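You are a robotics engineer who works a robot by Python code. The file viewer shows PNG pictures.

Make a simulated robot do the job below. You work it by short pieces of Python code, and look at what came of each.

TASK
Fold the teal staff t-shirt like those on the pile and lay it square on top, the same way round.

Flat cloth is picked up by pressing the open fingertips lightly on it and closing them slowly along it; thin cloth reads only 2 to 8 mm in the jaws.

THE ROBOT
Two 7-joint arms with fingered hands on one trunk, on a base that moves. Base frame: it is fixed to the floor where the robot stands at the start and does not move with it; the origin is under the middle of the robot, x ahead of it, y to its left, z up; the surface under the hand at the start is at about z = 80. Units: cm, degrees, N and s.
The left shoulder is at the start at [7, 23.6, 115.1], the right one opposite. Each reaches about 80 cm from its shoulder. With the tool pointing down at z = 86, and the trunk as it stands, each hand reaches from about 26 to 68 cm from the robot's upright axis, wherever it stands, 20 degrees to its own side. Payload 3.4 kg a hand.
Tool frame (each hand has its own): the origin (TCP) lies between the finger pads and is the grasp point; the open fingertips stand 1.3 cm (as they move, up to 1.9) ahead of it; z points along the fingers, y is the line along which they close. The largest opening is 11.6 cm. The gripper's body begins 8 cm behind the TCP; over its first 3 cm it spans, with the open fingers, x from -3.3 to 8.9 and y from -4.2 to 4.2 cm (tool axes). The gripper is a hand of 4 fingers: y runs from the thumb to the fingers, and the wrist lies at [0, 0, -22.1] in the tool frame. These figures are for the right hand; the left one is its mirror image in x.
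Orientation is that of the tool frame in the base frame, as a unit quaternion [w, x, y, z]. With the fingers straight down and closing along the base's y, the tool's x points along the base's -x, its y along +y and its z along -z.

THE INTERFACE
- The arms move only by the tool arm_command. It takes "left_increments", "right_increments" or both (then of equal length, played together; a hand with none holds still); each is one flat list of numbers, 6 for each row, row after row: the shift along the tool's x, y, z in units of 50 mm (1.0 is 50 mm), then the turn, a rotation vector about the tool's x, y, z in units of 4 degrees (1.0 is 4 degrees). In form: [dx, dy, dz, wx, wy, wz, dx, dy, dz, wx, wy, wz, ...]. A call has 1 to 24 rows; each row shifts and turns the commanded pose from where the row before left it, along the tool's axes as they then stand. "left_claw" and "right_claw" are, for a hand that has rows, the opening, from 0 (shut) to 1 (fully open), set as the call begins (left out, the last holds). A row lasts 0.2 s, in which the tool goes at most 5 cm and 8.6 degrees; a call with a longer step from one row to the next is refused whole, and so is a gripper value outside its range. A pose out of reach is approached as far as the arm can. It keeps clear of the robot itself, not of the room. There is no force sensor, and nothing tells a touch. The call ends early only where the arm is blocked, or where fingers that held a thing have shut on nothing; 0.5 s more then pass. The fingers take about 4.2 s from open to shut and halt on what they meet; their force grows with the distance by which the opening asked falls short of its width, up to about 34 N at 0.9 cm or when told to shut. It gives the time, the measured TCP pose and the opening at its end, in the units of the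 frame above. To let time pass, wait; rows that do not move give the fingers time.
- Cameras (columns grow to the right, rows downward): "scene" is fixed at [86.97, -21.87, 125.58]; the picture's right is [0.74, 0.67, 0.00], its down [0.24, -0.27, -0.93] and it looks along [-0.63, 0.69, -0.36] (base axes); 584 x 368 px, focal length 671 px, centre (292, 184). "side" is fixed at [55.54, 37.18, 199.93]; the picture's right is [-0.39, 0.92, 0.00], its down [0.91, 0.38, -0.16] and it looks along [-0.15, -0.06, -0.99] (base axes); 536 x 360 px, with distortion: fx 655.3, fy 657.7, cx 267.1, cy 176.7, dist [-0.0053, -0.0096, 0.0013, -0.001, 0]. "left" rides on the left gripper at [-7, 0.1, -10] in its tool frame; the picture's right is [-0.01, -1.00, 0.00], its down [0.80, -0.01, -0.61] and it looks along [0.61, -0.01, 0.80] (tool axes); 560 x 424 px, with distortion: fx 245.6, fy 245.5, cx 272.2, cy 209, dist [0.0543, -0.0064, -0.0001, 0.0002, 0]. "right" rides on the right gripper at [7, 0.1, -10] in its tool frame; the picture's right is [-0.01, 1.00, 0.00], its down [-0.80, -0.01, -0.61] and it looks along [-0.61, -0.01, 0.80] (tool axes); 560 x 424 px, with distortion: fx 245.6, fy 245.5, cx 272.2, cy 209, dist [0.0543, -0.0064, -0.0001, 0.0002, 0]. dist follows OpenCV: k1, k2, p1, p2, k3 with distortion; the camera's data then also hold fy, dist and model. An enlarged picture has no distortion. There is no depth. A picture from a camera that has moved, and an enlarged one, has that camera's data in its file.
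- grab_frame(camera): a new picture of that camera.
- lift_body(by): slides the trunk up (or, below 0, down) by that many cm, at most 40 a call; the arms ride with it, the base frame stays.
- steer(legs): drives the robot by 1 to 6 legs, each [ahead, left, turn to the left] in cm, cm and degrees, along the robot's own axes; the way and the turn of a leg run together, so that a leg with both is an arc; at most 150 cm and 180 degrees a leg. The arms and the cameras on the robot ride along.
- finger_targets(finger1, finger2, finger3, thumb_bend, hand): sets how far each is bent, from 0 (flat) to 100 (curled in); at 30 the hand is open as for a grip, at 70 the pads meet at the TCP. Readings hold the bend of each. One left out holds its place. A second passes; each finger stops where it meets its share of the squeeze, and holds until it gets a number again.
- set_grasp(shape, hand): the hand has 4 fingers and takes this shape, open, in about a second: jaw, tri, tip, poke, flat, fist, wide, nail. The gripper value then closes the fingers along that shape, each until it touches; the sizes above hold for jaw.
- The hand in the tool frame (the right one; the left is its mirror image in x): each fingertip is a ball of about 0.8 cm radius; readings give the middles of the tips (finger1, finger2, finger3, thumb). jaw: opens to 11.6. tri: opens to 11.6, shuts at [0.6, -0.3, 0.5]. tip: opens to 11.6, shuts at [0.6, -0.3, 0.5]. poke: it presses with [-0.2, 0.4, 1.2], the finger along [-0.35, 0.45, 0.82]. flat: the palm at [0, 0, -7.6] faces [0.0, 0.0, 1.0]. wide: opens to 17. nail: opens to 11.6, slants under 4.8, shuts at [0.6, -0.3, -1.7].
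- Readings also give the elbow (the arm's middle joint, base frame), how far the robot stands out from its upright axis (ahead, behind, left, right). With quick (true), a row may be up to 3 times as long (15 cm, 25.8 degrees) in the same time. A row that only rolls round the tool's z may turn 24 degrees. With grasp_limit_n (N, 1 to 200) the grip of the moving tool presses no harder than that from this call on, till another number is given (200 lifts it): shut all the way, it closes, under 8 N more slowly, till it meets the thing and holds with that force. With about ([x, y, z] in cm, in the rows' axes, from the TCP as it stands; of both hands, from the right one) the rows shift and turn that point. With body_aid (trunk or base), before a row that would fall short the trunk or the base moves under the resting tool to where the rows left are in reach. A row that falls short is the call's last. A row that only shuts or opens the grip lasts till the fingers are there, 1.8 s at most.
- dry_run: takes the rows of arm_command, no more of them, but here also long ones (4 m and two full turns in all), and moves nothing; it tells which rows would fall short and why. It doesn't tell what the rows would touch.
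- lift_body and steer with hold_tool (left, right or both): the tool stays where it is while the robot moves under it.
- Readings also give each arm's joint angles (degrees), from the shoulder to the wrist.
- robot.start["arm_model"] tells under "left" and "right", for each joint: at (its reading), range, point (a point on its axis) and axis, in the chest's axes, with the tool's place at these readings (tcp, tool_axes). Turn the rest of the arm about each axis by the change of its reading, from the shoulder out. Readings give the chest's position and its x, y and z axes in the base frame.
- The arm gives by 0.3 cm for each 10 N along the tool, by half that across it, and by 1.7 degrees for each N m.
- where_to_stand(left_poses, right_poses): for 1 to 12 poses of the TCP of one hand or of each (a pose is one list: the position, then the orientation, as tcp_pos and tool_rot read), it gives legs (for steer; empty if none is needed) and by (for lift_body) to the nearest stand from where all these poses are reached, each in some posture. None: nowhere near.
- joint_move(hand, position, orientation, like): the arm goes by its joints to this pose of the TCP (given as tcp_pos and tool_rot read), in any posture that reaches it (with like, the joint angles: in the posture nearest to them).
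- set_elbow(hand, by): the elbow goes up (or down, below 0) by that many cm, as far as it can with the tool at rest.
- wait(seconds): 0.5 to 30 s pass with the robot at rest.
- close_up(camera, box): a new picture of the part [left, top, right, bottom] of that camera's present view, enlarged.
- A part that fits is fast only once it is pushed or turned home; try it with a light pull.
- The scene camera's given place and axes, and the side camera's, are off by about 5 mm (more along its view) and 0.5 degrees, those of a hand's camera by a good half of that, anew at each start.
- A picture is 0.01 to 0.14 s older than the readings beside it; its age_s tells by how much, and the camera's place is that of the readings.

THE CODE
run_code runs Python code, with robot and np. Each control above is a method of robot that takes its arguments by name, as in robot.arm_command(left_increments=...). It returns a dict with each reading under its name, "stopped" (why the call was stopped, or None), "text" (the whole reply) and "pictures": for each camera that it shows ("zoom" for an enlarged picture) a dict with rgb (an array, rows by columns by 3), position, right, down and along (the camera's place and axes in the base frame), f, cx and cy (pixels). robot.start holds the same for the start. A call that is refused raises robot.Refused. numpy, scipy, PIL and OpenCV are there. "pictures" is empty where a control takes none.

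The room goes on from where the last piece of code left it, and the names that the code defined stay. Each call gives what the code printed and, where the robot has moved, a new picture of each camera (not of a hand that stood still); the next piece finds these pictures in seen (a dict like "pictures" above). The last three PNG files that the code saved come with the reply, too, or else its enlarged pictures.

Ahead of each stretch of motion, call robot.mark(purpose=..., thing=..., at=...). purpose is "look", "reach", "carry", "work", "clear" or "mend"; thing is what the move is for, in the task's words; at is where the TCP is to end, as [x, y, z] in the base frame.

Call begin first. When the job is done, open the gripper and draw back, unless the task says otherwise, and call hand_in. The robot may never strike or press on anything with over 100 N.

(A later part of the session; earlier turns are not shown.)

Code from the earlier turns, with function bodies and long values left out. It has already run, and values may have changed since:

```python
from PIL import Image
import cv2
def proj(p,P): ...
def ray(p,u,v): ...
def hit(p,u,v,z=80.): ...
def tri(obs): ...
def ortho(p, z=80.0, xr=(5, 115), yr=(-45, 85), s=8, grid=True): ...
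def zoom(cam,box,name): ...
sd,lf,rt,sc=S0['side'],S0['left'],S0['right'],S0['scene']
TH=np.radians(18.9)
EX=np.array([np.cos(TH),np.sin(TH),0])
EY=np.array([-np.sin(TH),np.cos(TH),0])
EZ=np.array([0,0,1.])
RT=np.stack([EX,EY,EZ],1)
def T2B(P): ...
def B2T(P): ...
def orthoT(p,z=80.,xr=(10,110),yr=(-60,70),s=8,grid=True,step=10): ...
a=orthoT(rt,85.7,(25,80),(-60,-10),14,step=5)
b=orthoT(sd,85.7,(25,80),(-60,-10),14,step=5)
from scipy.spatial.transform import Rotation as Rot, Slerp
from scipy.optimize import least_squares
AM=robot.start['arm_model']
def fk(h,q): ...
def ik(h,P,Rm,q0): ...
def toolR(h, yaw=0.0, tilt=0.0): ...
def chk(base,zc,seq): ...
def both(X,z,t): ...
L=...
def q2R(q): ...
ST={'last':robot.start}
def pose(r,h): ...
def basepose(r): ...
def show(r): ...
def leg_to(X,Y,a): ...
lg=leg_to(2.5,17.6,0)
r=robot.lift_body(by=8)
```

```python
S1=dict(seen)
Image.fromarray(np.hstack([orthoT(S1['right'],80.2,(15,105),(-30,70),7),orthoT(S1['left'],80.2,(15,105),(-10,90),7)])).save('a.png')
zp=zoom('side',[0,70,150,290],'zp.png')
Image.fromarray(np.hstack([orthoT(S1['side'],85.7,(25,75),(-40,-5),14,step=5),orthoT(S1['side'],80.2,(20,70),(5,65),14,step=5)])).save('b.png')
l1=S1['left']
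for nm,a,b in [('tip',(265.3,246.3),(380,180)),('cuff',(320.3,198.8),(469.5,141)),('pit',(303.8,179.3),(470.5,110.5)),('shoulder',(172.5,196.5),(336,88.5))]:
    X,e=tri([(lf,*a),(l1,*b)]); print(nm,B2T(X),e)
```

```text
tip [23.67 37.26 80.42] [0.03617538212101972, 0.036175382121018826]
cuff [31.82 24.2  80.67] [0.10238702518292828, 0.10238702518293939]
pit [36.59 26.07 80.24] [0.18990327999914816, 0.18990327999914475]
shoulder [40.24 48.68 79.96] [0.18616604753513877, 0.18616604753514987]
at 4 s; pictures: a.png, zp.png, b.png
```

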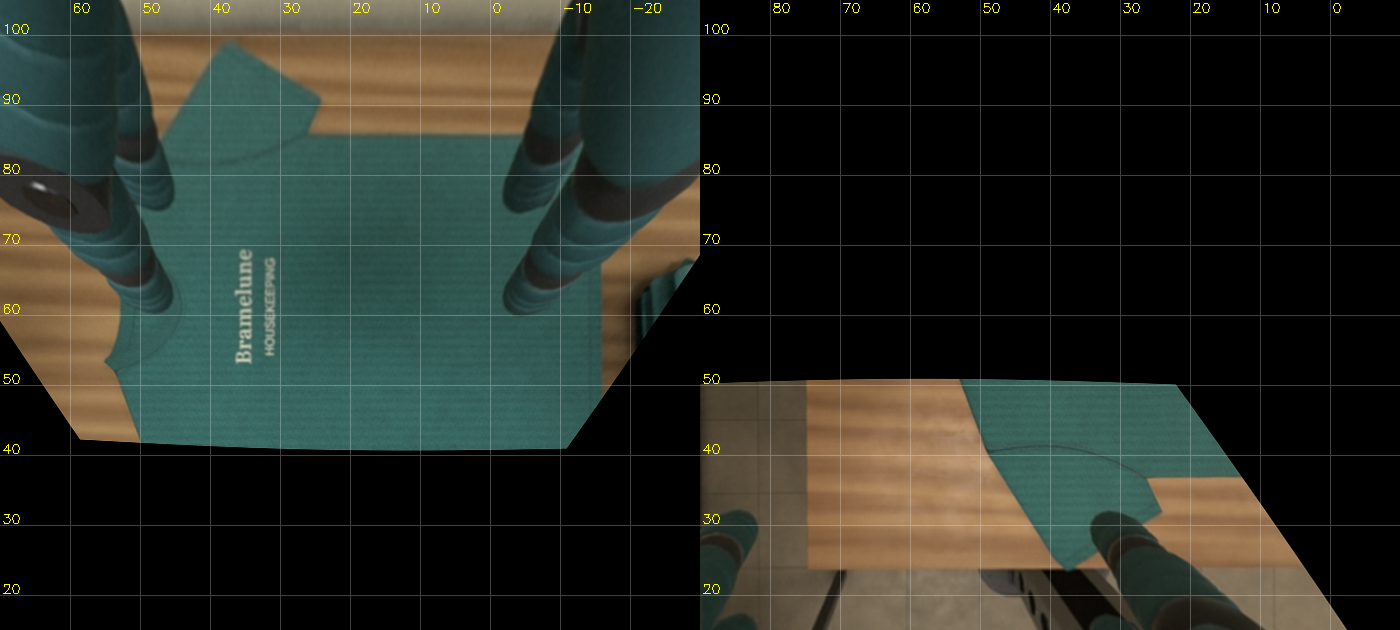

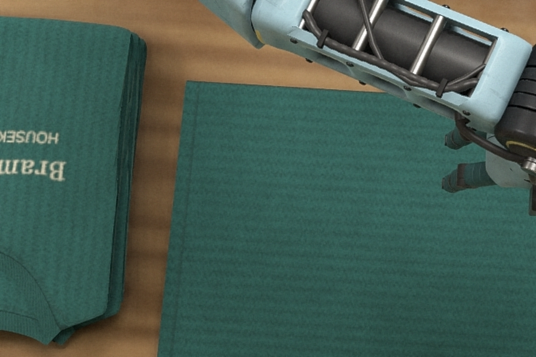

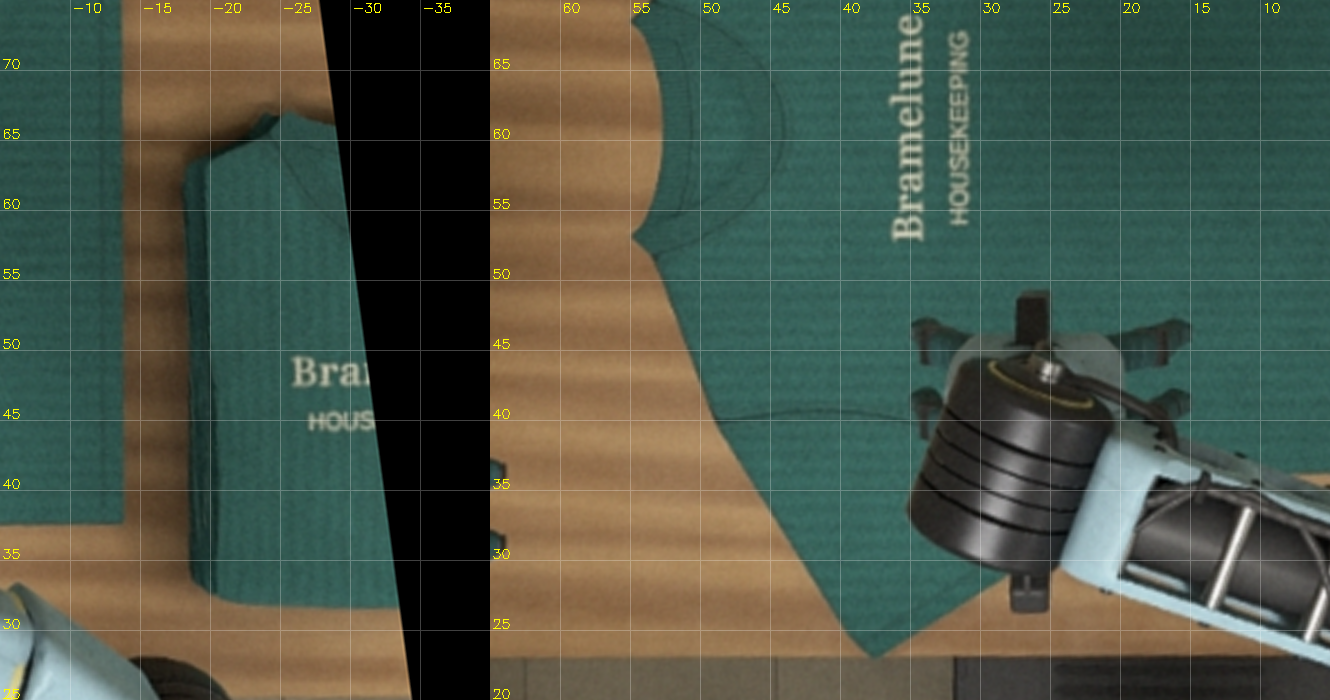

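```python
from scipy.interpolate import PchipInterpolator, CubicSpline
CMD={}
def sync(r=None):
    r=r or ST['last']
    for h in('left','right'): CMD[h]=pose(r,h)
def rows_from(h,poses,start=None):
    P0,R0=start or CMD[h]; out=[]
    for P,R in poses:
        d=R0.T@(np.asarray(P)-P0)/5.; w=np.degrees(Rot.from_matrix(R0.T@R).as_rotvec())/4.
        out+=[float(v) for v in np.r_[d,w]]; P0,R0=np.asarray(P,float),R
    return out
def ease(n,a=0.25,b=0.25):
    t=(np.arange(n)+.5)/n; v=np.ones(n)
    if a>0: v=np.minimum(v,t/a)
    if b>0: v=np.minimum(v,(1-t)/b)
    v=np.maximum(v,0.12); return np.cumsum(v)/v.sum()
def path(h,wps,n,a=0.25,b=0.25,start=None,knots=None):
    # wps: [(P,R),...] in table frame; smooth curve from the commanded pose
    st=start or CMD[h]
    Ps=np.array([st[0]]+[np.asarray(w[0],float) for w in wps]); Rs=Rot.from_matrix([st[1]]+[w[1] for w in wps])
    if knots is None:
        d=np.linalg.norm(np.diff(Ps,axis=0),axis=1)+1e-3; k=np.r_[0,np.cumsum(d)]/d.sum()
    else: k=np.array(knots,float)
    k[-1]=1; s_=np.clip(ease(n,a,b),0,1)
    return list(zip(PchipInterpolator(k,Ps)(s_),Slerp(k,Rs)(s_).as_matrix()))
def args(L,Rr):
    kw={}
    if L is not None: kw['left_increments']=rows_from('left',L)
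    if Rr is not None: kw['right_increments']=rows_from('right',Rr)
    return kw
def dry(L,Rr):
    kw=args(L,Rr)
    for k,v in kw.items():
        v=np.array(v).reshape(-1,6); print(k,'max step',5*np.linalg.norm(v[:,:3],axis=1).max().round(2),4*np.linalg.norm(v[:,3:],axis=1).max().round(2))
    r=robot.dry_run(**kw); print(r['text']); return r
def go(L,Rr,lw=None,rw=None,**k):
    kw=args(L,Rr)
    if lw is not None: kw['left_claw']=lw/11.6
    if rw is not None: kw['right_claw']=rw/11.6
    r=robot.arm_command(**kw,**k)
    if L is not None: CMD['left']=(np.asarray(L[-1][0],float),L[-1][1])
    if Rr is not None: CMD['right']=(np.asarray(Rr[-1][0],float),Rr[-1][1])
    show(r)
    print('  meas-cmd',[pose(r,h)[0]-CMD[h][0] for h in('left','right')])
    return r
sync()
XP=47.1; YL=46.6; YR=-11.8
L=path('left',[([XP-0.5,YL+1.5,92],toolR('left',-12)),([XP,YL,84.5],toolR('left'))],16,knots=[0,.75,1])
Rr=path('right',[([XP,YR+3,93],toolR('right',12)),([XP,YR,84.5],toolR('right'))],16,knots=[0,.75,1])
d=dry(L,Rr)
```

```text
left_increments max step 2.8499999999999996 8.72
right_increments max step 4.85 8.64
every row is in reach
left fingertips at the last pose, as now bent (base frame): [[22.5, 58.9, 84.2], [23.8, 55.3, 84.2], [36.3, 59.6, 84.2], [35.0, 63.2, 84.2]]
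right fingertips at the last pose, as now bent (base frame): [[53.9, 7.9, 84.0], [55.1, 4.3, 84.0], [42.6, 0.0, 84.0], [41.4, 3.6, 84.0]]
at 4 s; pictures: scene, side
```

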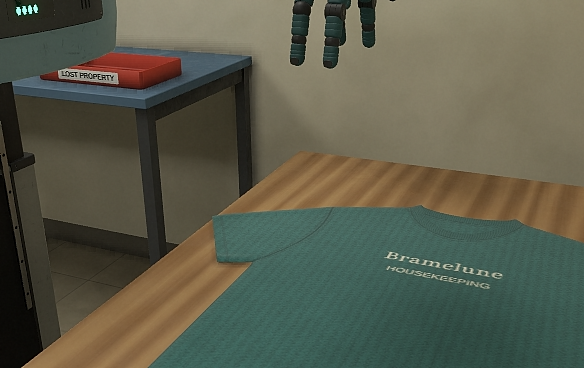

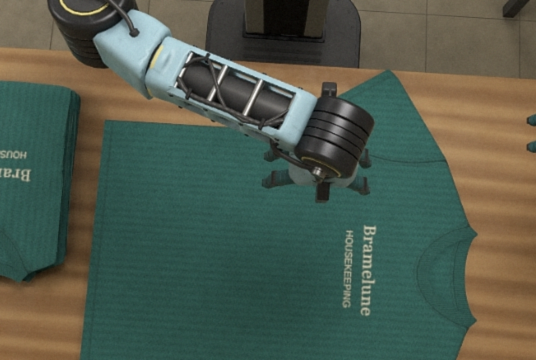

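```python
L=path('left',[([XP-0.5,YL+1.5,92],toolR('left',-12)),([XP,YL,83.6],toolR('left'))],18,knots=[0,.75,1])
Rr=path('right',[([XP,YR+3,93],toolR('right',12)),([XP,YR,83.6],toolR('right'))],18,knots=[0,.75,1])
def B(P): return [round(float(v),1) for v in T2B(P)]
robot.mark(purpose='reach',thing='teal staff t-shirt',at=B([XP,YR,81.8]))
r=go(L,Rr,5.2,5.2)
print(r['left_fingertips'],r['right_fingertips'],r['left_bend'],r['right_bend'])
```

```text
t 8.9 stopped None base [ 2.2  17.92 -0.2 ] chest z 123.03
left [46.97 46.52 83.78] z [ 0.    0.01 -1.  ] y [-1.  0. -0.] w 5.16 q [  93.   57. -124.  101.  -95.   58.   45.]
right [ 46.98 -11.9   83.61] z [ 0.  0. -1.] y [ 1. -0.  0.] w 5.12 q [  77.   60. -105.  100.   78.  -66.   43.]
  meas-cmd [array([-0.13, -0.08,  0.18]), array([-0.12, -0.1 ,  0.01])]
[[-1.85, 3.38, 0.54], [1.9, 3.48, 0.49], [1.88, -3.43, 0.55], [-1.86, -3.42, 0.52]] [[1.86, 3.44, 0.51], [-1.89, 3.42, 0.5], [-1.88, -3.45, 0.51], [1.82, -3.44, 0.57]] [52.0, 52.0, 52.0, 52.0] [52.0, 52.0, 52.0, 53.0]
at 9 s; pictures: scene, right, left, side
```

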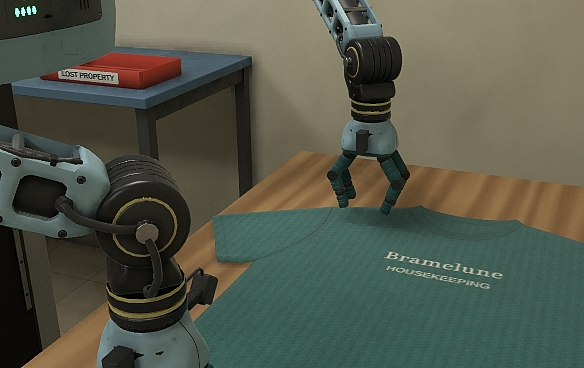

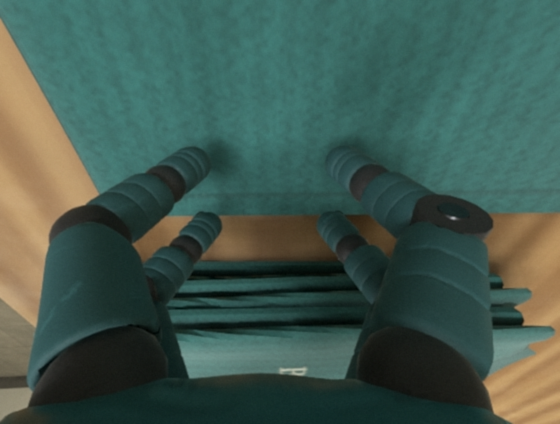

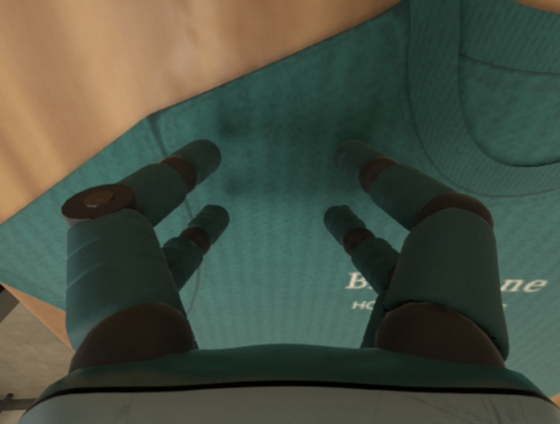

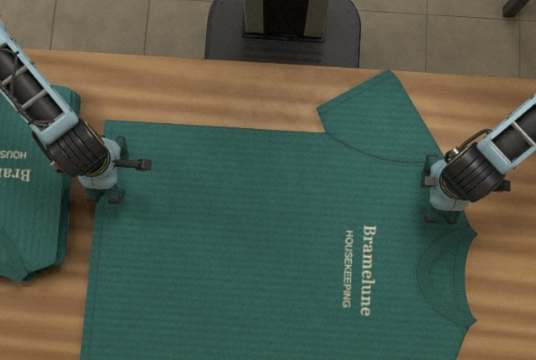

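```python
S2=dict(seen)
X,e=tri([(S2['left'],148.5,116),(l1,336,88.5),(lf,172.5,196.5)]); print(B2T(X),e)
# text H corner by ortho comparison at several heights
def ncc(a,b):
    a=a.astype(float).mean(-1);b=b.astype(float).mean(-1)
    a=a-cv2.GaussianBlur(a,(0,0),6);b=b-cv2.GaussianBlur(b,(0,0),6)
    return cv2.phaseCorrelate(a,b,cv2.createHanningWindow(a.shape[::-1],cv2.CV_64F))
for z in (79.8,80.2,80.6):
    print(z,'hem from right cam',B2T(hit(S2['right'],270,213.5,z)),'first view',B2T(hit(rt,240,130,z)),'side edge',B2T(hit(S2['right'],60,123,z)),B2T(hit(rt,191,5,z)))
Image.fromarray(np.hstack([orthoT(S2['left'],80.2,(30,70),(25,60),16,step=5),orthoT(S2['right'],80.2,(30,70),(-30,5),16,step=5)])).save('a.png')
zz=zoom('right',[140,230,560,400],'z.png')
```

```text
[40.11 48.88 79.66] [0.27822715084108024, 0.3229209820390059, 0.20662885606097298]
79.8 hem from right cam [ 46.8  -15.83  79.8 ] first view [ 49.87 -15.82  79.8 ] side edge [35.61 -9.46 79.8 ] [ 36.24 -15.27  79.8 ]
80.2 hem from right cam [ 46.81 -15.51  80.2 ] first view [ 49.75 -15.72  80.2 ] side edge [35.94 -9.33 80.2 ] [ 36.28 -15.17  80.2 ]
80.6 hem from right cam [ 46.82 -15.2   80.6 ] first view [ 49.63 -15.62  80.6 ] side edge [36.27 -9.2  80.6 ] [ 36.32 -15.08  80.6 ]
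at 9 s; pictures: a.png, z.png
```

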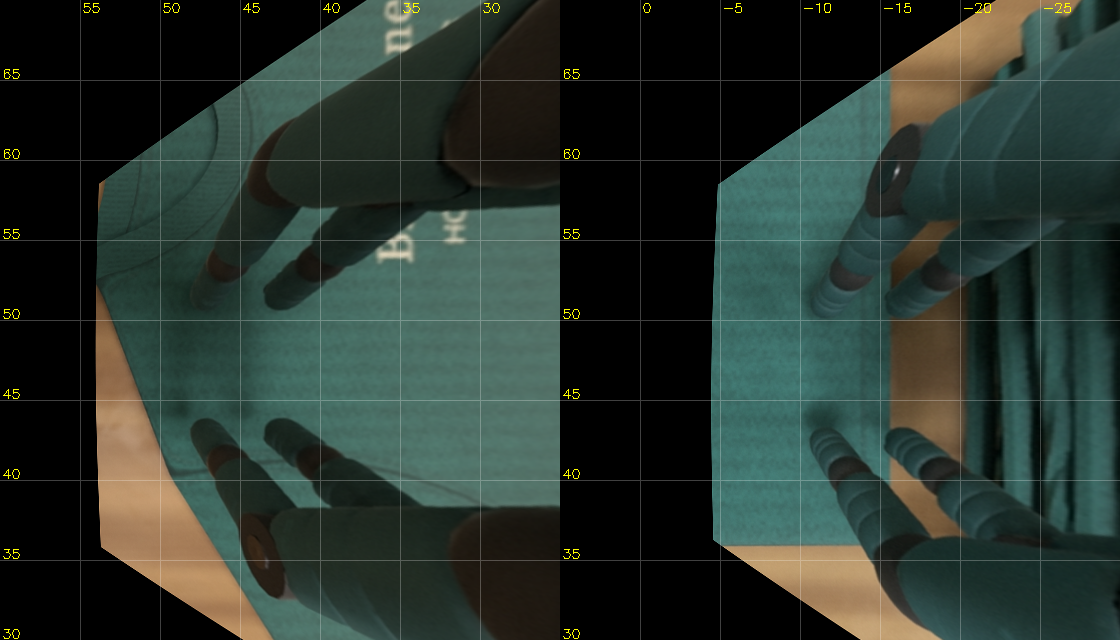

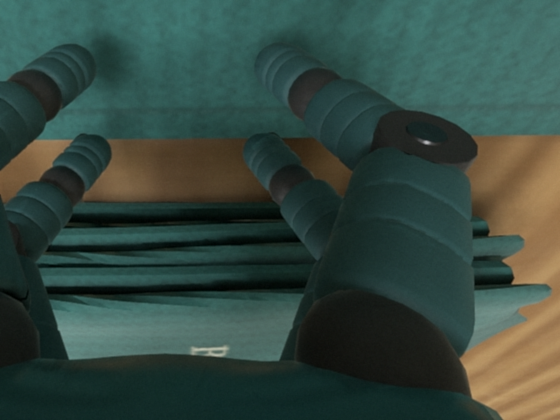

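```python
L=path('left',[([XP+.1,YL,81.05],toolR('left'))],4,a=0,b=.8)
Rr=path('right',[([XP+.1,YR,81.15],toolR('right'))],4,a=0,b=.8)
r=go(L,Rr)
print(r['left_fingertips'],r['right_fingertips'],r['left_bend'],r['right_bend'])
```

```text
t 10.0 stopped None base [ 2.2  17.92 -0.2 ] chest z 123.1
left [47.06 46.48 81.56] z [ 0.    0.01 -1.  ] y [-1.  0. -0.] w 5.18 q [  88.   55. -122.   97.  -97.   56.   45.]
right [ 47.05 -11.88  81.52] z [ 0.  0. -1.] y [ 1. -0.  0.] w 5.14 q [  76.   58. -107.   96.   78.  -62.   42.]
  meas-cmd [array([-0.14, -0.12,  0.51]), array([-0.15, -0.08,  0.37])]
[[-1.85, 3.38, 0.54], [1.9, 3.48, 0.49], [1.88, -3.43, 0.55], [-1.86, -3.42, 0.52]] [[1.86, 3.44, 0.51], [-1.82, 3.36, 0.38], [-1.93, -3.47, 0.4], [1.82, -3.44, 0.57]] [52.0, 52.0, 52.0, 52.0] [52.0, 52.0, 52.0, 52.0]
at 10 s; pictures: scene, right, left, side
```

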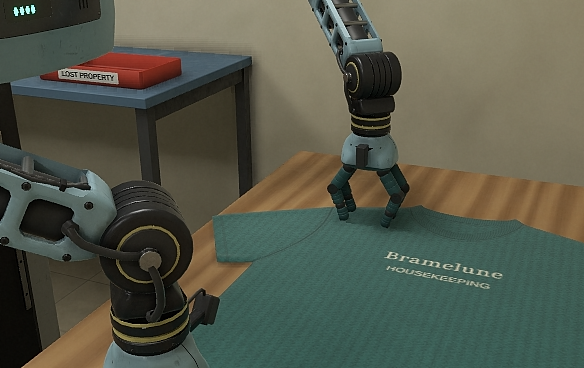

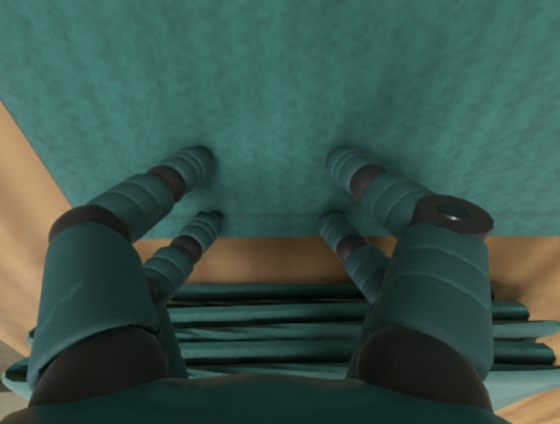

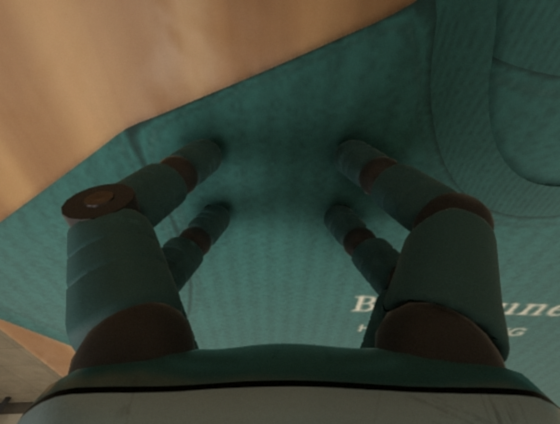

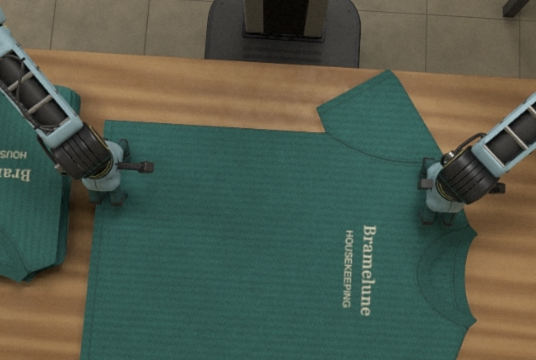

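```python
def hold(h,n): return [CMD[h]]*n
robot.mark(purpose='work',thing='teal staff t-shirt',at=B([XP,YR,81.5]))
r=go(hold('left',2),hold('right',2),0,0)
print(r['left_fingertips'],r['right_fingertips'],r['left_bend'],r['right_bend'])
```

```text
t 13.5 stopped None base [ 2.2  17.92 -0.2 ] chest z 123.06
left [47.07 46.48 81.61] z [ 0. -0. -1.] y [-1.  0. -0.] w 0.32 q [  88.   55. -122.   97.  -97.   56.   45.]
right [ 47.13 -11.8   81.53] z [ 0.01  0.   -1.  ] y [1.   0.   0.01] w 0.36 q [  76.   58. -107.   96.   78.  -62.   43.]
  meas-cmd [array([-0.13, -0.12,  0.56]), array([-0.07, -0.  ,  0.38])]
[[-1.88, 0.81, 0.51], [1.88, 0.91, 0.49], [1.87, -0.86, 0.4], [-1.87, -1.01, 0.4]] [[1.83, 0.98, 0.34], [-1.91, 0.27, 0.38], [-1.88, -1.53, 0.33], [1.76, -0.67, 0.4]] [70.0, 69.0, 69.0, 68.0] [69.0, 73.0, 65.0, 72.0]
at 14 s; pictures: scene, right, left, side
```

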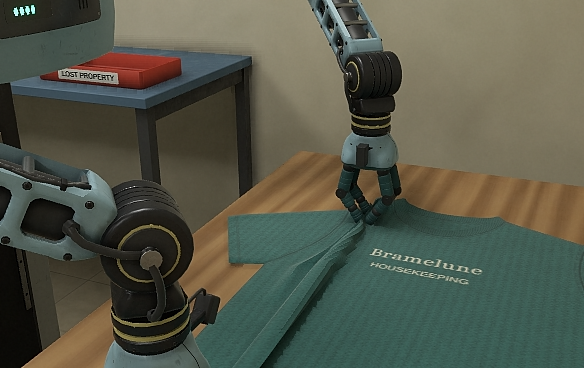

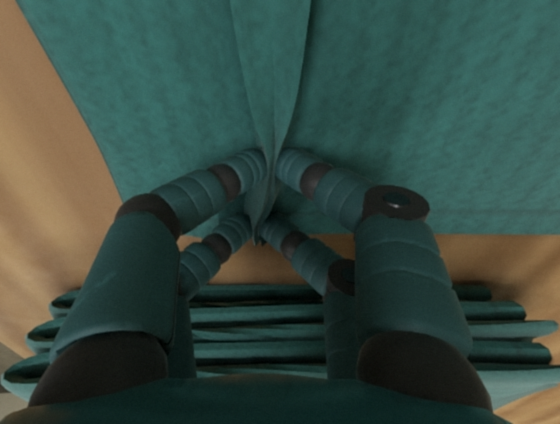

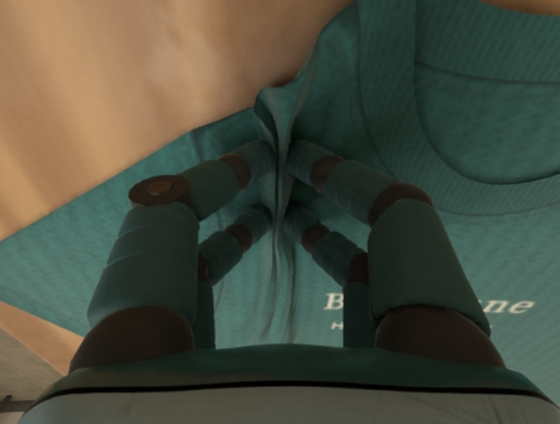

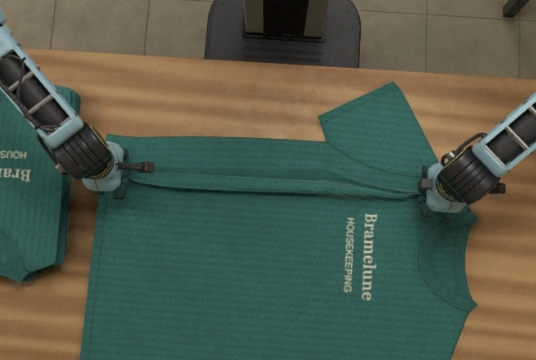

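```python
def two(wps,n,yl,yr,a=.25,b=.25,knots=None):
    L=path('left',[([x,yl,z],toolR('left',0,t)) for x,z,t in wps],n,a,b,knots=knots)
    Rr=path('right',[([x,yr,z],toolR('right',0,t)) for x,z,t in wps],n,a,b,knots=knots)
    return L,Rr
L,Rr=two([(48.5,87,0),(53,97,3),(57,106,8)],15,YL+.2,YR-.2)
d=robot.dry_run(**args(L,Rr)); print(d['text'][:200])
if 'every row is in reach' in d['text']:
    robot.mark(purpose='work',thing='teal staff t-shirt',at=B([57,YR,106]))
    r=go(L,Rr)
```

```text
every row is in reach
left fingertips at the last pose, as now bent (base frame): [[37.4, 64.1, 105.6], [38.5, 60.5, 105.6], [40.2, 61.1, 105.8], [39.1, 64.7, 106.0]]
right fingertips at the last pose
t 17.1 stopped None base [ 2.2  17.92 -0.2 ] chest z 123.05
left [ 56.92  46.67 106.21] z [ 0.14  0.   -0.99] y [-0.99 -0.   -0.14] w 0.34 q [ 111.   54. -109.   91.  -83.   82.   35.]
right [ 56.82 -12.11 106.06] z [ 0.14  0.   -0.99] y [ 0.99 -0.    0.14] w 0.36 q [100.  55. -95.  90.  91. -86.  34.]
  meas-cmd [array([-0.08, -0.13,  0.21]), array([-0.18, -0.11,  0.06])]
at 17 s; pictures: scene, right, left, side
```

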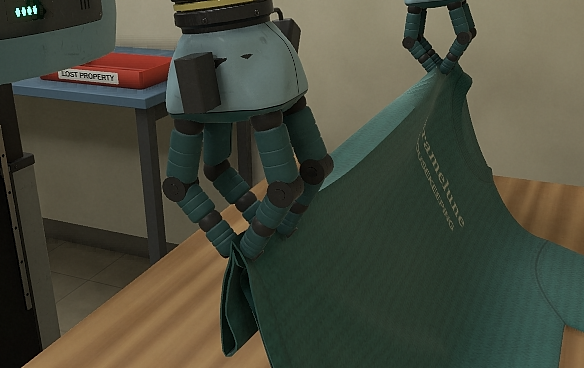

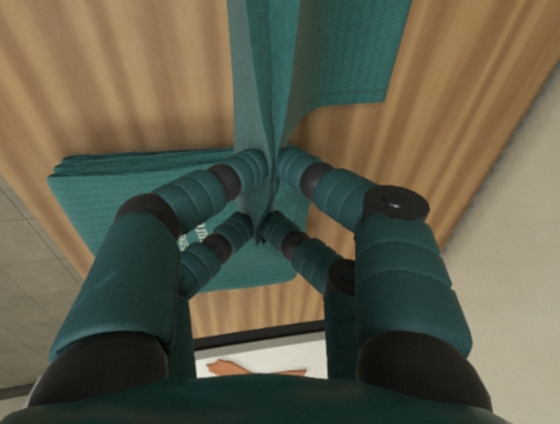

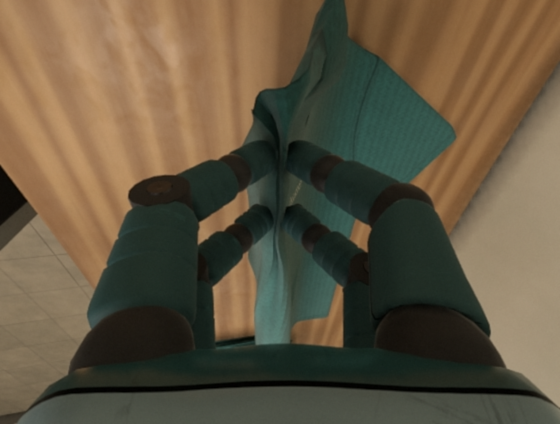

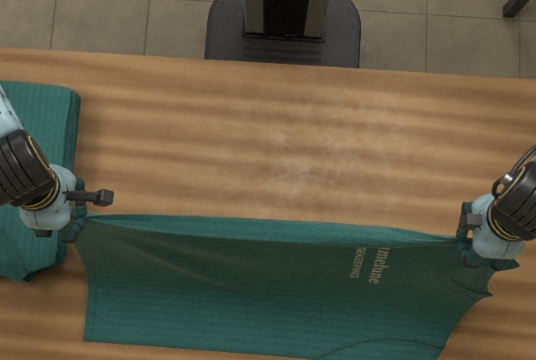

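```python
S3=dict(seen)
z1=zoom('scene',[170,210,370,368],'z1.png')
z2=zoom('left',[200,0,480,210],'z2.png')
z3=zoom('side',[60,190,536,360],'z3.png')
```

```text
at 18 s; pictures: z1.png, z2.png, z3.png
```

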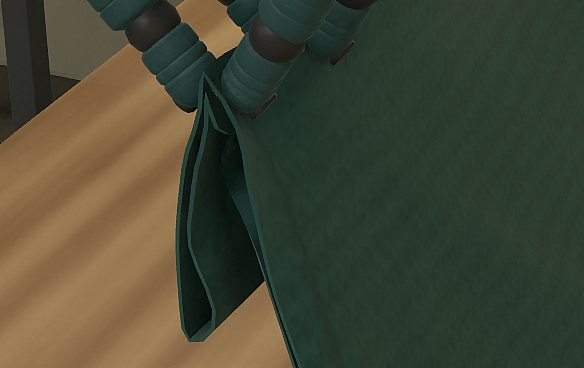

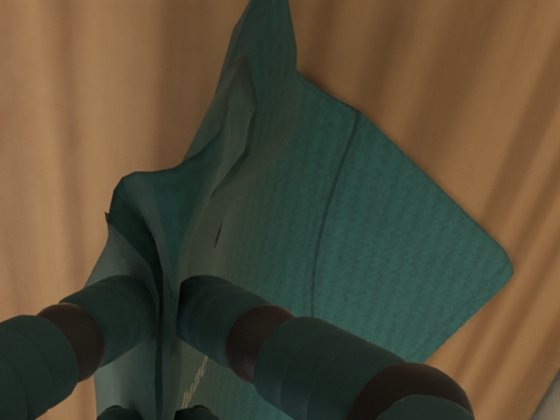

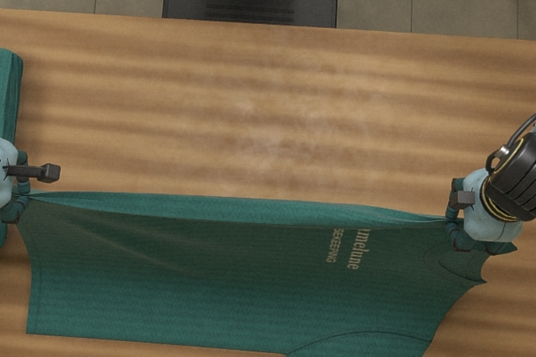

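```python
L,Rr=two([(55,103.3,10),(47,95.5,14),(40,88.8,16),(35,84.3,16),(32,82.7,16)],20,YL+.2,YR-.2,a=.2,b=.25)
d=robot.dry_run(**args(L,Rr)); print(d['text'][:300])
if 'every row is in reach' in d['text']:
    robot.mark(purpose='work',thing='teal staff t-shirt',at=B([32,YR,82.7]))
    r=go(L,Rr)
```

```text
every row is in reach
left fingertips at the last pose, as now bent (base frame): [[13.8, 56.1, 82.3], [15.0, 52.5, 82.1], [16.7, 53.1, 82.6], [15.4, 56.7, 82.8]]
right fingertips at the last pose, as now bent (base frame): [[34.4, 1.1, 82.6], [34.9, -2.8, 82.3], [33.4, -3.3, 82.0], [32.9, 0.4, 82.1
t 22.7 stopped None base [ 2.2  17.92 -0.2 ] chest z 123.05
left [31.89 46.66 82.91] z [ 0.28  0.   -0.96] y [-0.96 -0.   -0.28] w 0.36 q [  80.   89. -130.  140. -150.   54.   73.]
right [ 31.82 -12.02  82.73] z [ 0.28  0.01 -0.96] y [ 0.96 -0.    0.28] w 0.38 q [  66.   89. -115.  139.   32.  -53.   71.]
  meas-cmd [array([-0.11, -0.14,  0.21]), array([-0.18, -0.02,  0.03])]
at 23 s; pictures: scene, right, left, side
```

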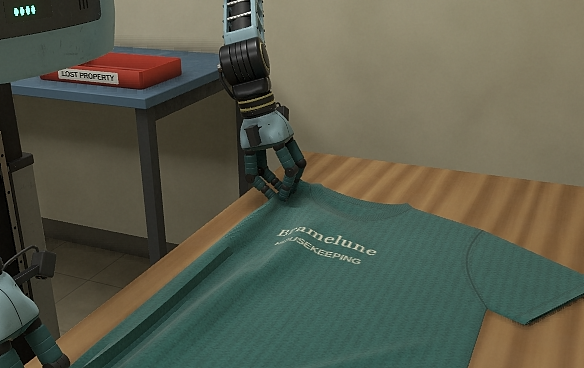

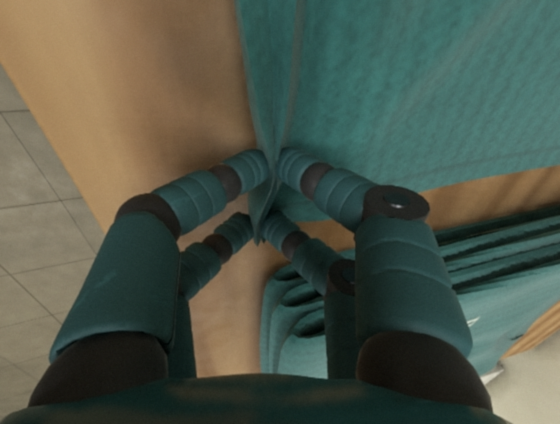

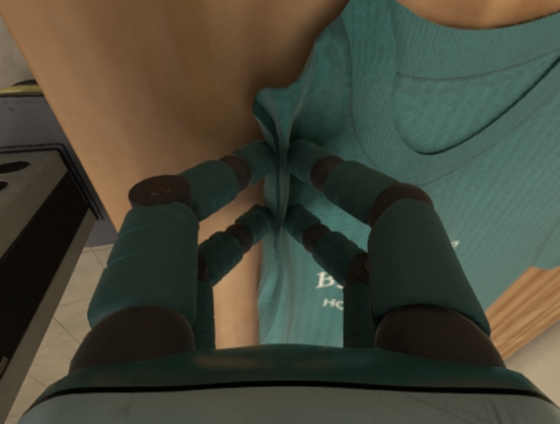

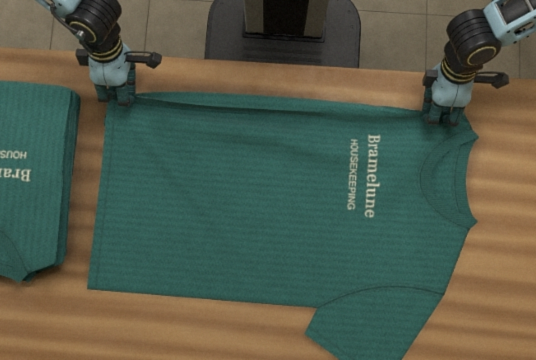

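```python
S4=dict(seen)
def ov(p,z=80.5,xr=(20,90),yr=(-25,62),s=13): return orthoT(p,z,xr,yr,s,step=5)
Image.fromarray(ov(S4['side'])).save('a.png')
z1=zoom('scene',[60,150,400,368],'z1.png')
```

```text
at 23 s; pictures: a.png, z1.png
```

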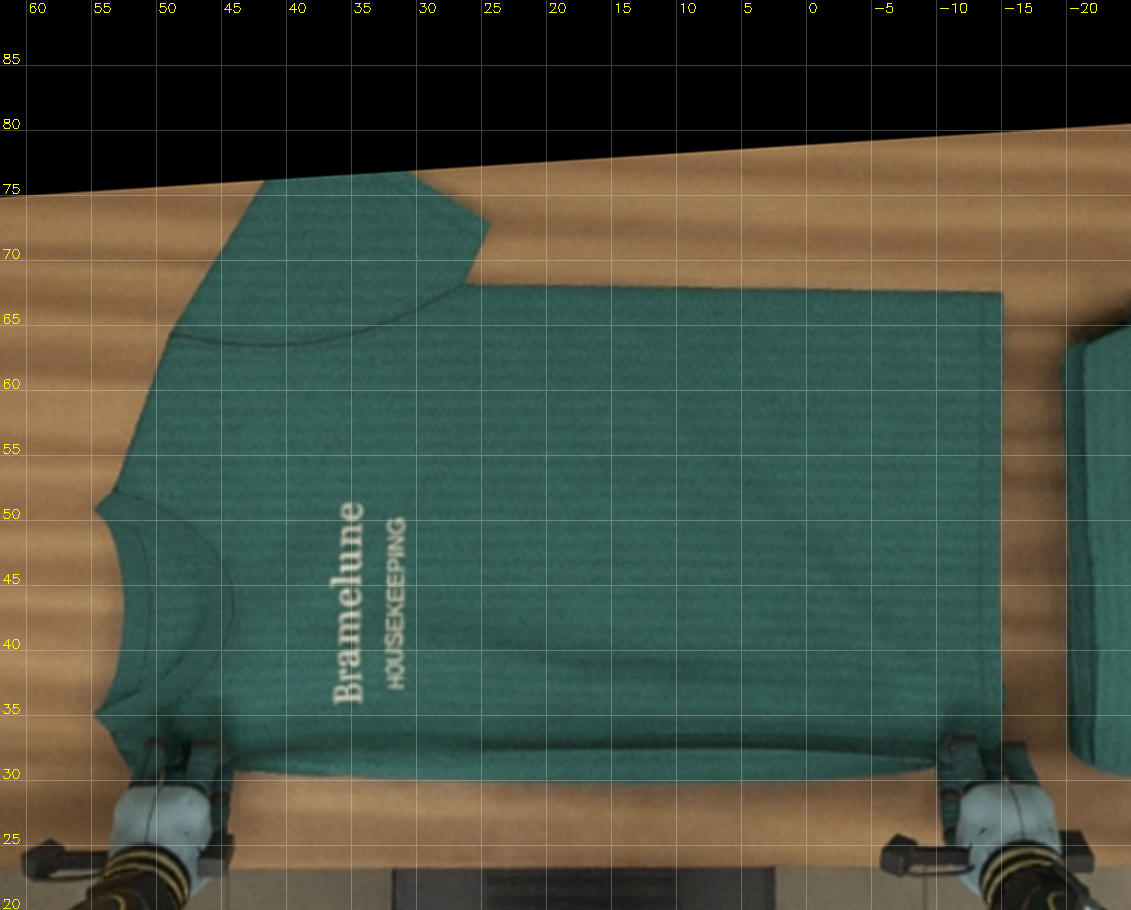

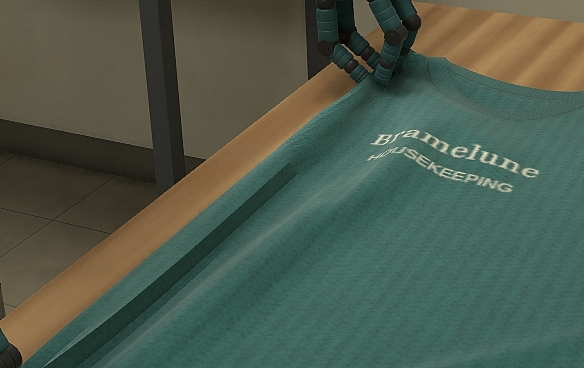

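```python
L,Rr=two([(31.3,86.5,14),(36,90.5,9),(48,90.5,2),(56,86.5,0),(57,84,0)],17,YL,YR+.2,a=.2,b=.25)
L=hold('left',4)+L; Rr=hold('right',4)+Rr
d=robot.dry_run(**args(L,Rr)); print(d['text'][:300])
if 'every row is in reach' in d['text']:
    robot.mark(purpose='clear',thing='teal staff t-shirt',at=B([57,YR,84]))
    r=go(L,Rr,5.2,5.2)
    p=robot.grab_frame(camera='side')['pictures']['side']; Image.fromarray(ov(p)).save('a.png')
```

```text
left hand would fall short: row 7, 8 (row 7: joint 4 at its end (1 is at the shoulder); short by 1.0 cm and 0.0 degrees; another posture of the arm reaches the last pose; with body_aid the robot looks for a place from which the rows are in reach)
right hand would fall short: row 8 (row 8: joint 4 at
at 23 s; pictures: scene, side
```

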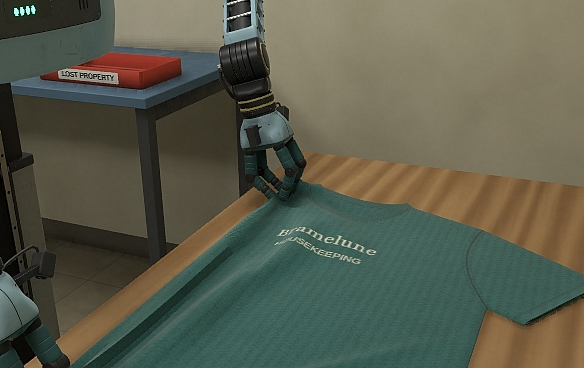

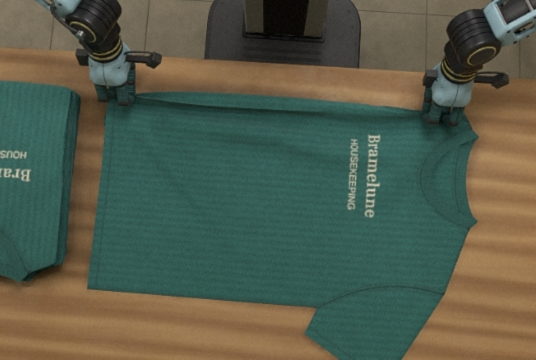

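```python
L,Rr=two([(31.8,86.5,7),(36,90.5,3),(48,90.5,0),(56,86.5,0),(57,84,0)],17,YL,YR+.2,a=.2,b=.25)
L=hold('left',4)+L; Rr=hold('right',4)+Rr
d=robot.dry_run(**args(L,Rr)); print(d['text'][:300])
if 'every row is in reach' in d['text']:
    robot.mark(purpose='clear',thing='teal staff t-shirt',at=B([57,YR,84]))
    r=go(L,Rr,5.2,5.2)
    p=robot.grab_frame(camera='side')['pictures']['side']; Image.fromarray(ov(p)).save('a.png')
```

```text
every row is in reach
left fingertips at the last pose, as now bent (base frame): [[37.5, 64.0, 83.8], [38.6, 60.4, 83.8], [40.3, 61.0, 83.7], [39.1, 64.5, 83.8]]
right fingertips at the last pose, as now bent (base frame): [[57.9, 9.5, 83.6], [58.4, 5.6, 83.6], [56.7, 5.1, 83.7], [56.4, 8.9, 83.7]]
t 28.4 stopped None base [ 2.2  17.92 -0.2 ] chest z 123.0
left [56.89 46.48 84.22] z [ 0.  0. -1.] y [-1. -0. -0.] w 5.28 q [  80.   44. -105.   72.  -91.   67.   30.]
right [ 56.88 -11.65  84.04] z [ 0.  0. -1.] y [ 1.   -0.01  0.  ] w 5.26 q [  78.   43. -101.   70.   88.  -68.   29.]
  meas-cmd [array([-0.11, -0.12,  0.22]), array([-0.12, -0.05,  0.04])]
at 28 s; pictures: scene, right, left, side, a.png
```

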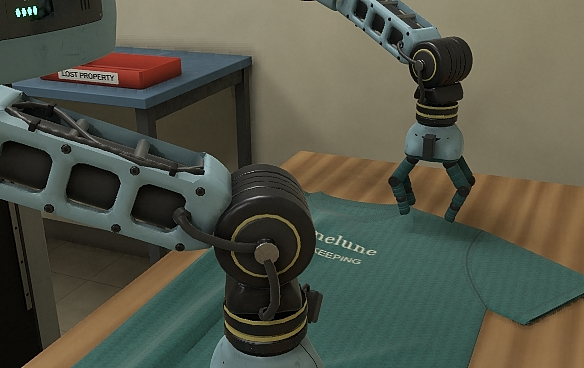

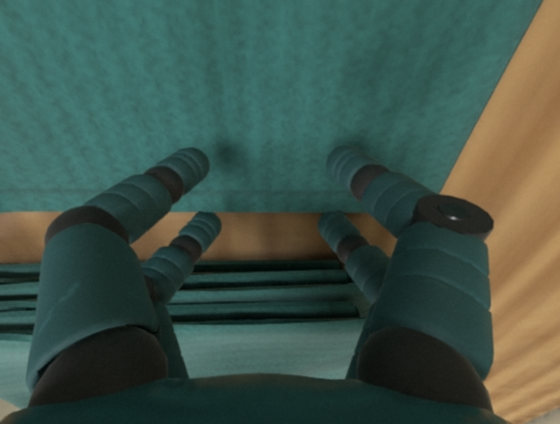

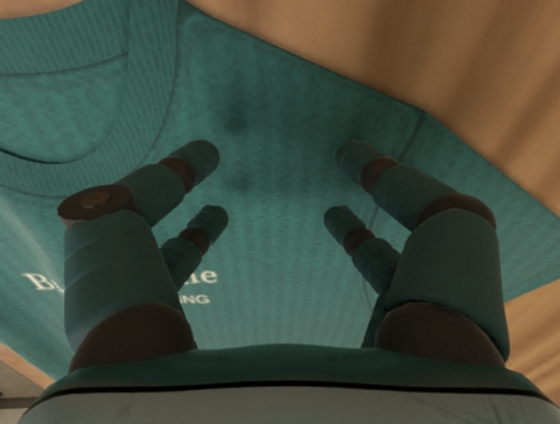

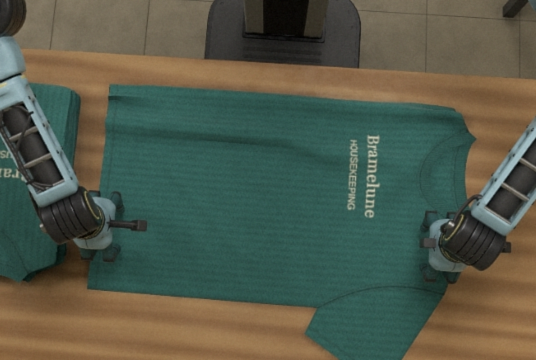

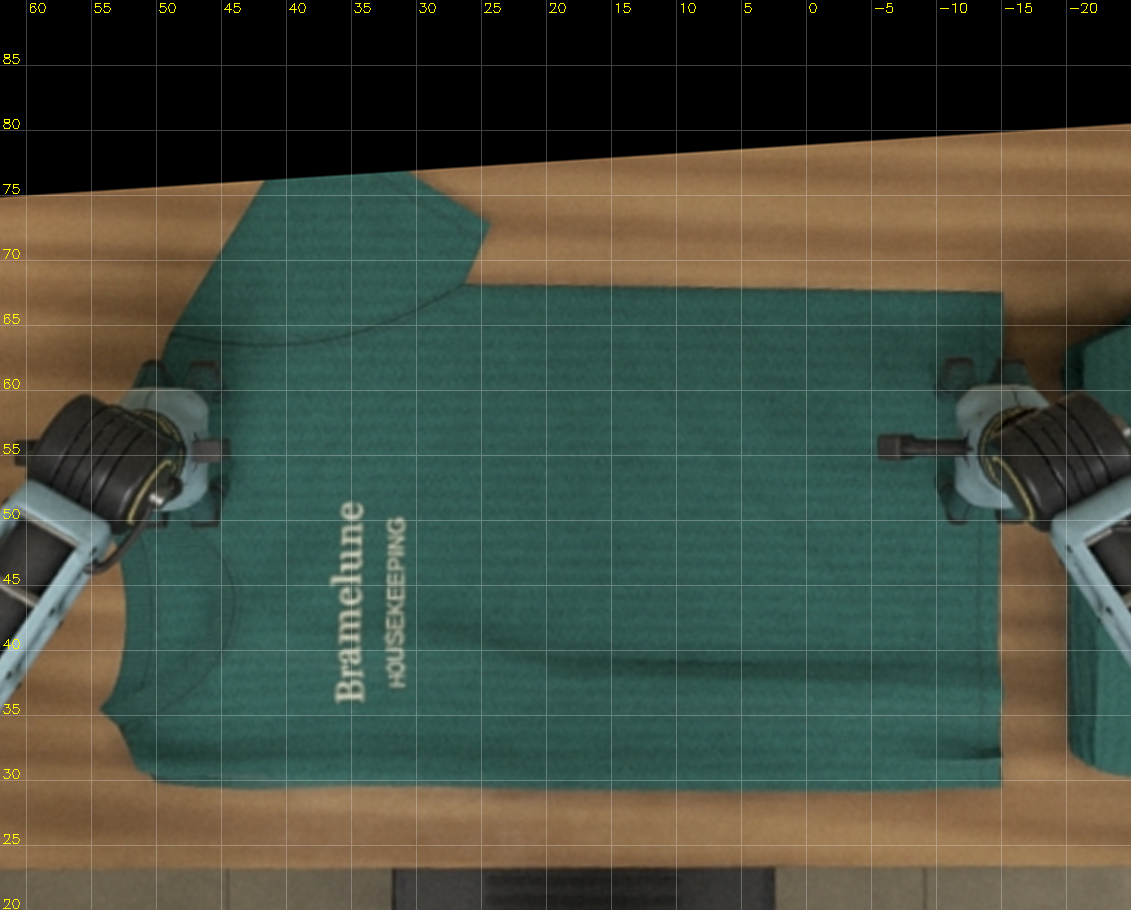

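```python
robot.mark(purpose='reach',thing='teal staff t-shirt',at=B([57.4,YR,81.5]))
L=path('left',[([57.7,YL-.1,81.05],toolR('left'))],5,a=0,b=.8)
Rr=path('right',[([57.45,YR+.2,81.17],toolR('right'))],5,a=0,b=.8)
r=go(L,Rr)
dev=[pose(r,h)[0][2]-CMD[h][0][2] for h in('left','right')]
if dev[0]>0.38 and dev[1]>0.22:
    robot.mark(purpose='work',thing='teal staff t-shirt',at=B([57.4,YR,81.5]))
    r=go(hold('left',2),hold('right',2),0,0)
    print(r['left_fingertips'],r['right_fingertips'])
```

```text
t 29.9 stopped None base [ 2.2  17.92 -0.2 ] chest z 123.02
left [57.53 46.42 81.59] z [ 0.  0. -1.] y [-1. -0. -0.] w 5.2 q [  76.   39. -104.   64.  -90.   64.   27.]
right [ 57.24 -11.68  81.52] z [ 0.01  0.   -1.  ] y [ 1.   -0.    0.01] w 5.24 q [  74.   39. -101.   64.   88.  -66.   26.]
  meas-cmd [array([-0.17, -0.08,  0.54]), array([-0.21, -0.08,  0.35])]
t 32.9 stopped None base [ 2.2  17.92 -0.2 ] chest z 123.0
left [57.59 46.4  81.65] z [ 0.  0. -1.] y [-1. -0. -0.] w 0.0 q [  76.   39. -104.   64.  -90.   64.   27.]
right [ 57.32 -11.59  81.54] z [ 0.01  0.01 -1.  ] y [ 1.   -0.    0.01] w 0.32 q [  74.   39. -101.   64.   88.  -65.   26.]
  meas-cmd [array([-0.11, -0.1 ,  0.6 ]), array([-0.13,  0.01,  0.37])]
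[[-1.91, 1.31, 0.5], [1.91, 1.25, 0.59], [1.89, -0.57, 0.46], [-1.89, -0.32, 0.46]] [[1.89, 0.83, 0.53], [-1.9, 0.51, 0.36], [-1.86, -1.22, 0.29], [1.76, -0.78, 0.38]]
at 33 s; pictures: scene, right, left, side
```

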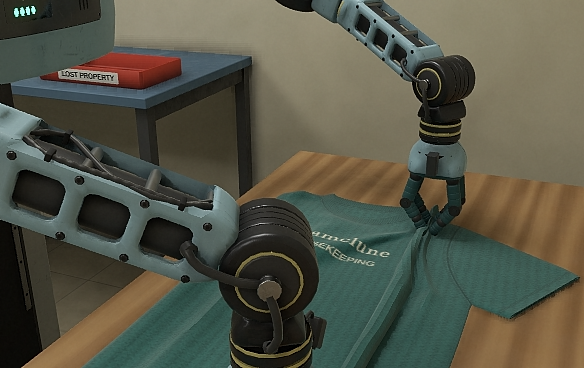

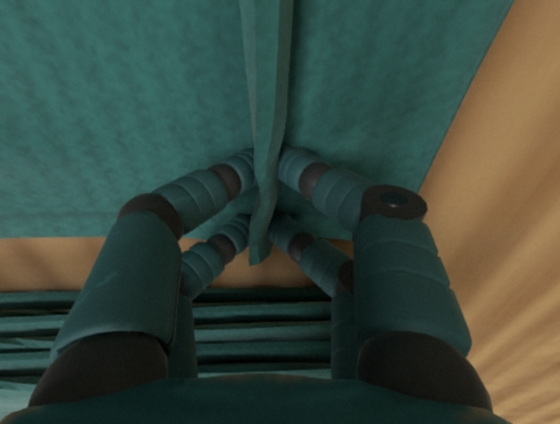

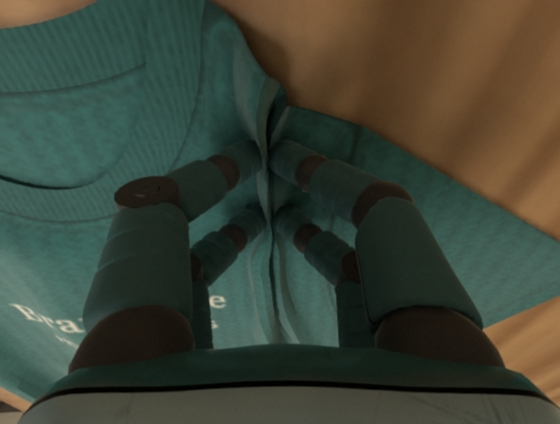

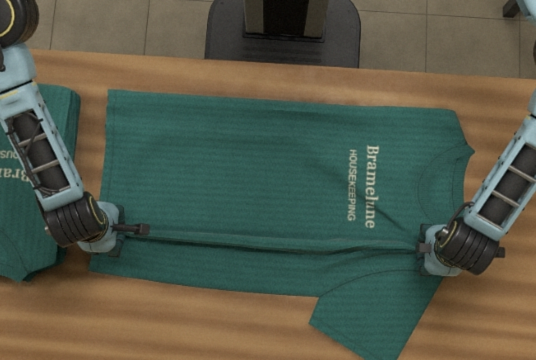

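```python
S5=dict(seen)
z1=zoom('left',[190,60,350,260],'z1.png')
z2=zoom('scene',[380,170,490,270],'z2.png')
Image.fromarray(ov(S5['side'])).save('a.png')
r=ST['last']; print(r['left_grip_width'],r['left_bend'])
```

```text
0.0 [66.0, 67.0, 71.0, 70.0]
at 33 s; pictures: z1.png, z2.png, a.png
```

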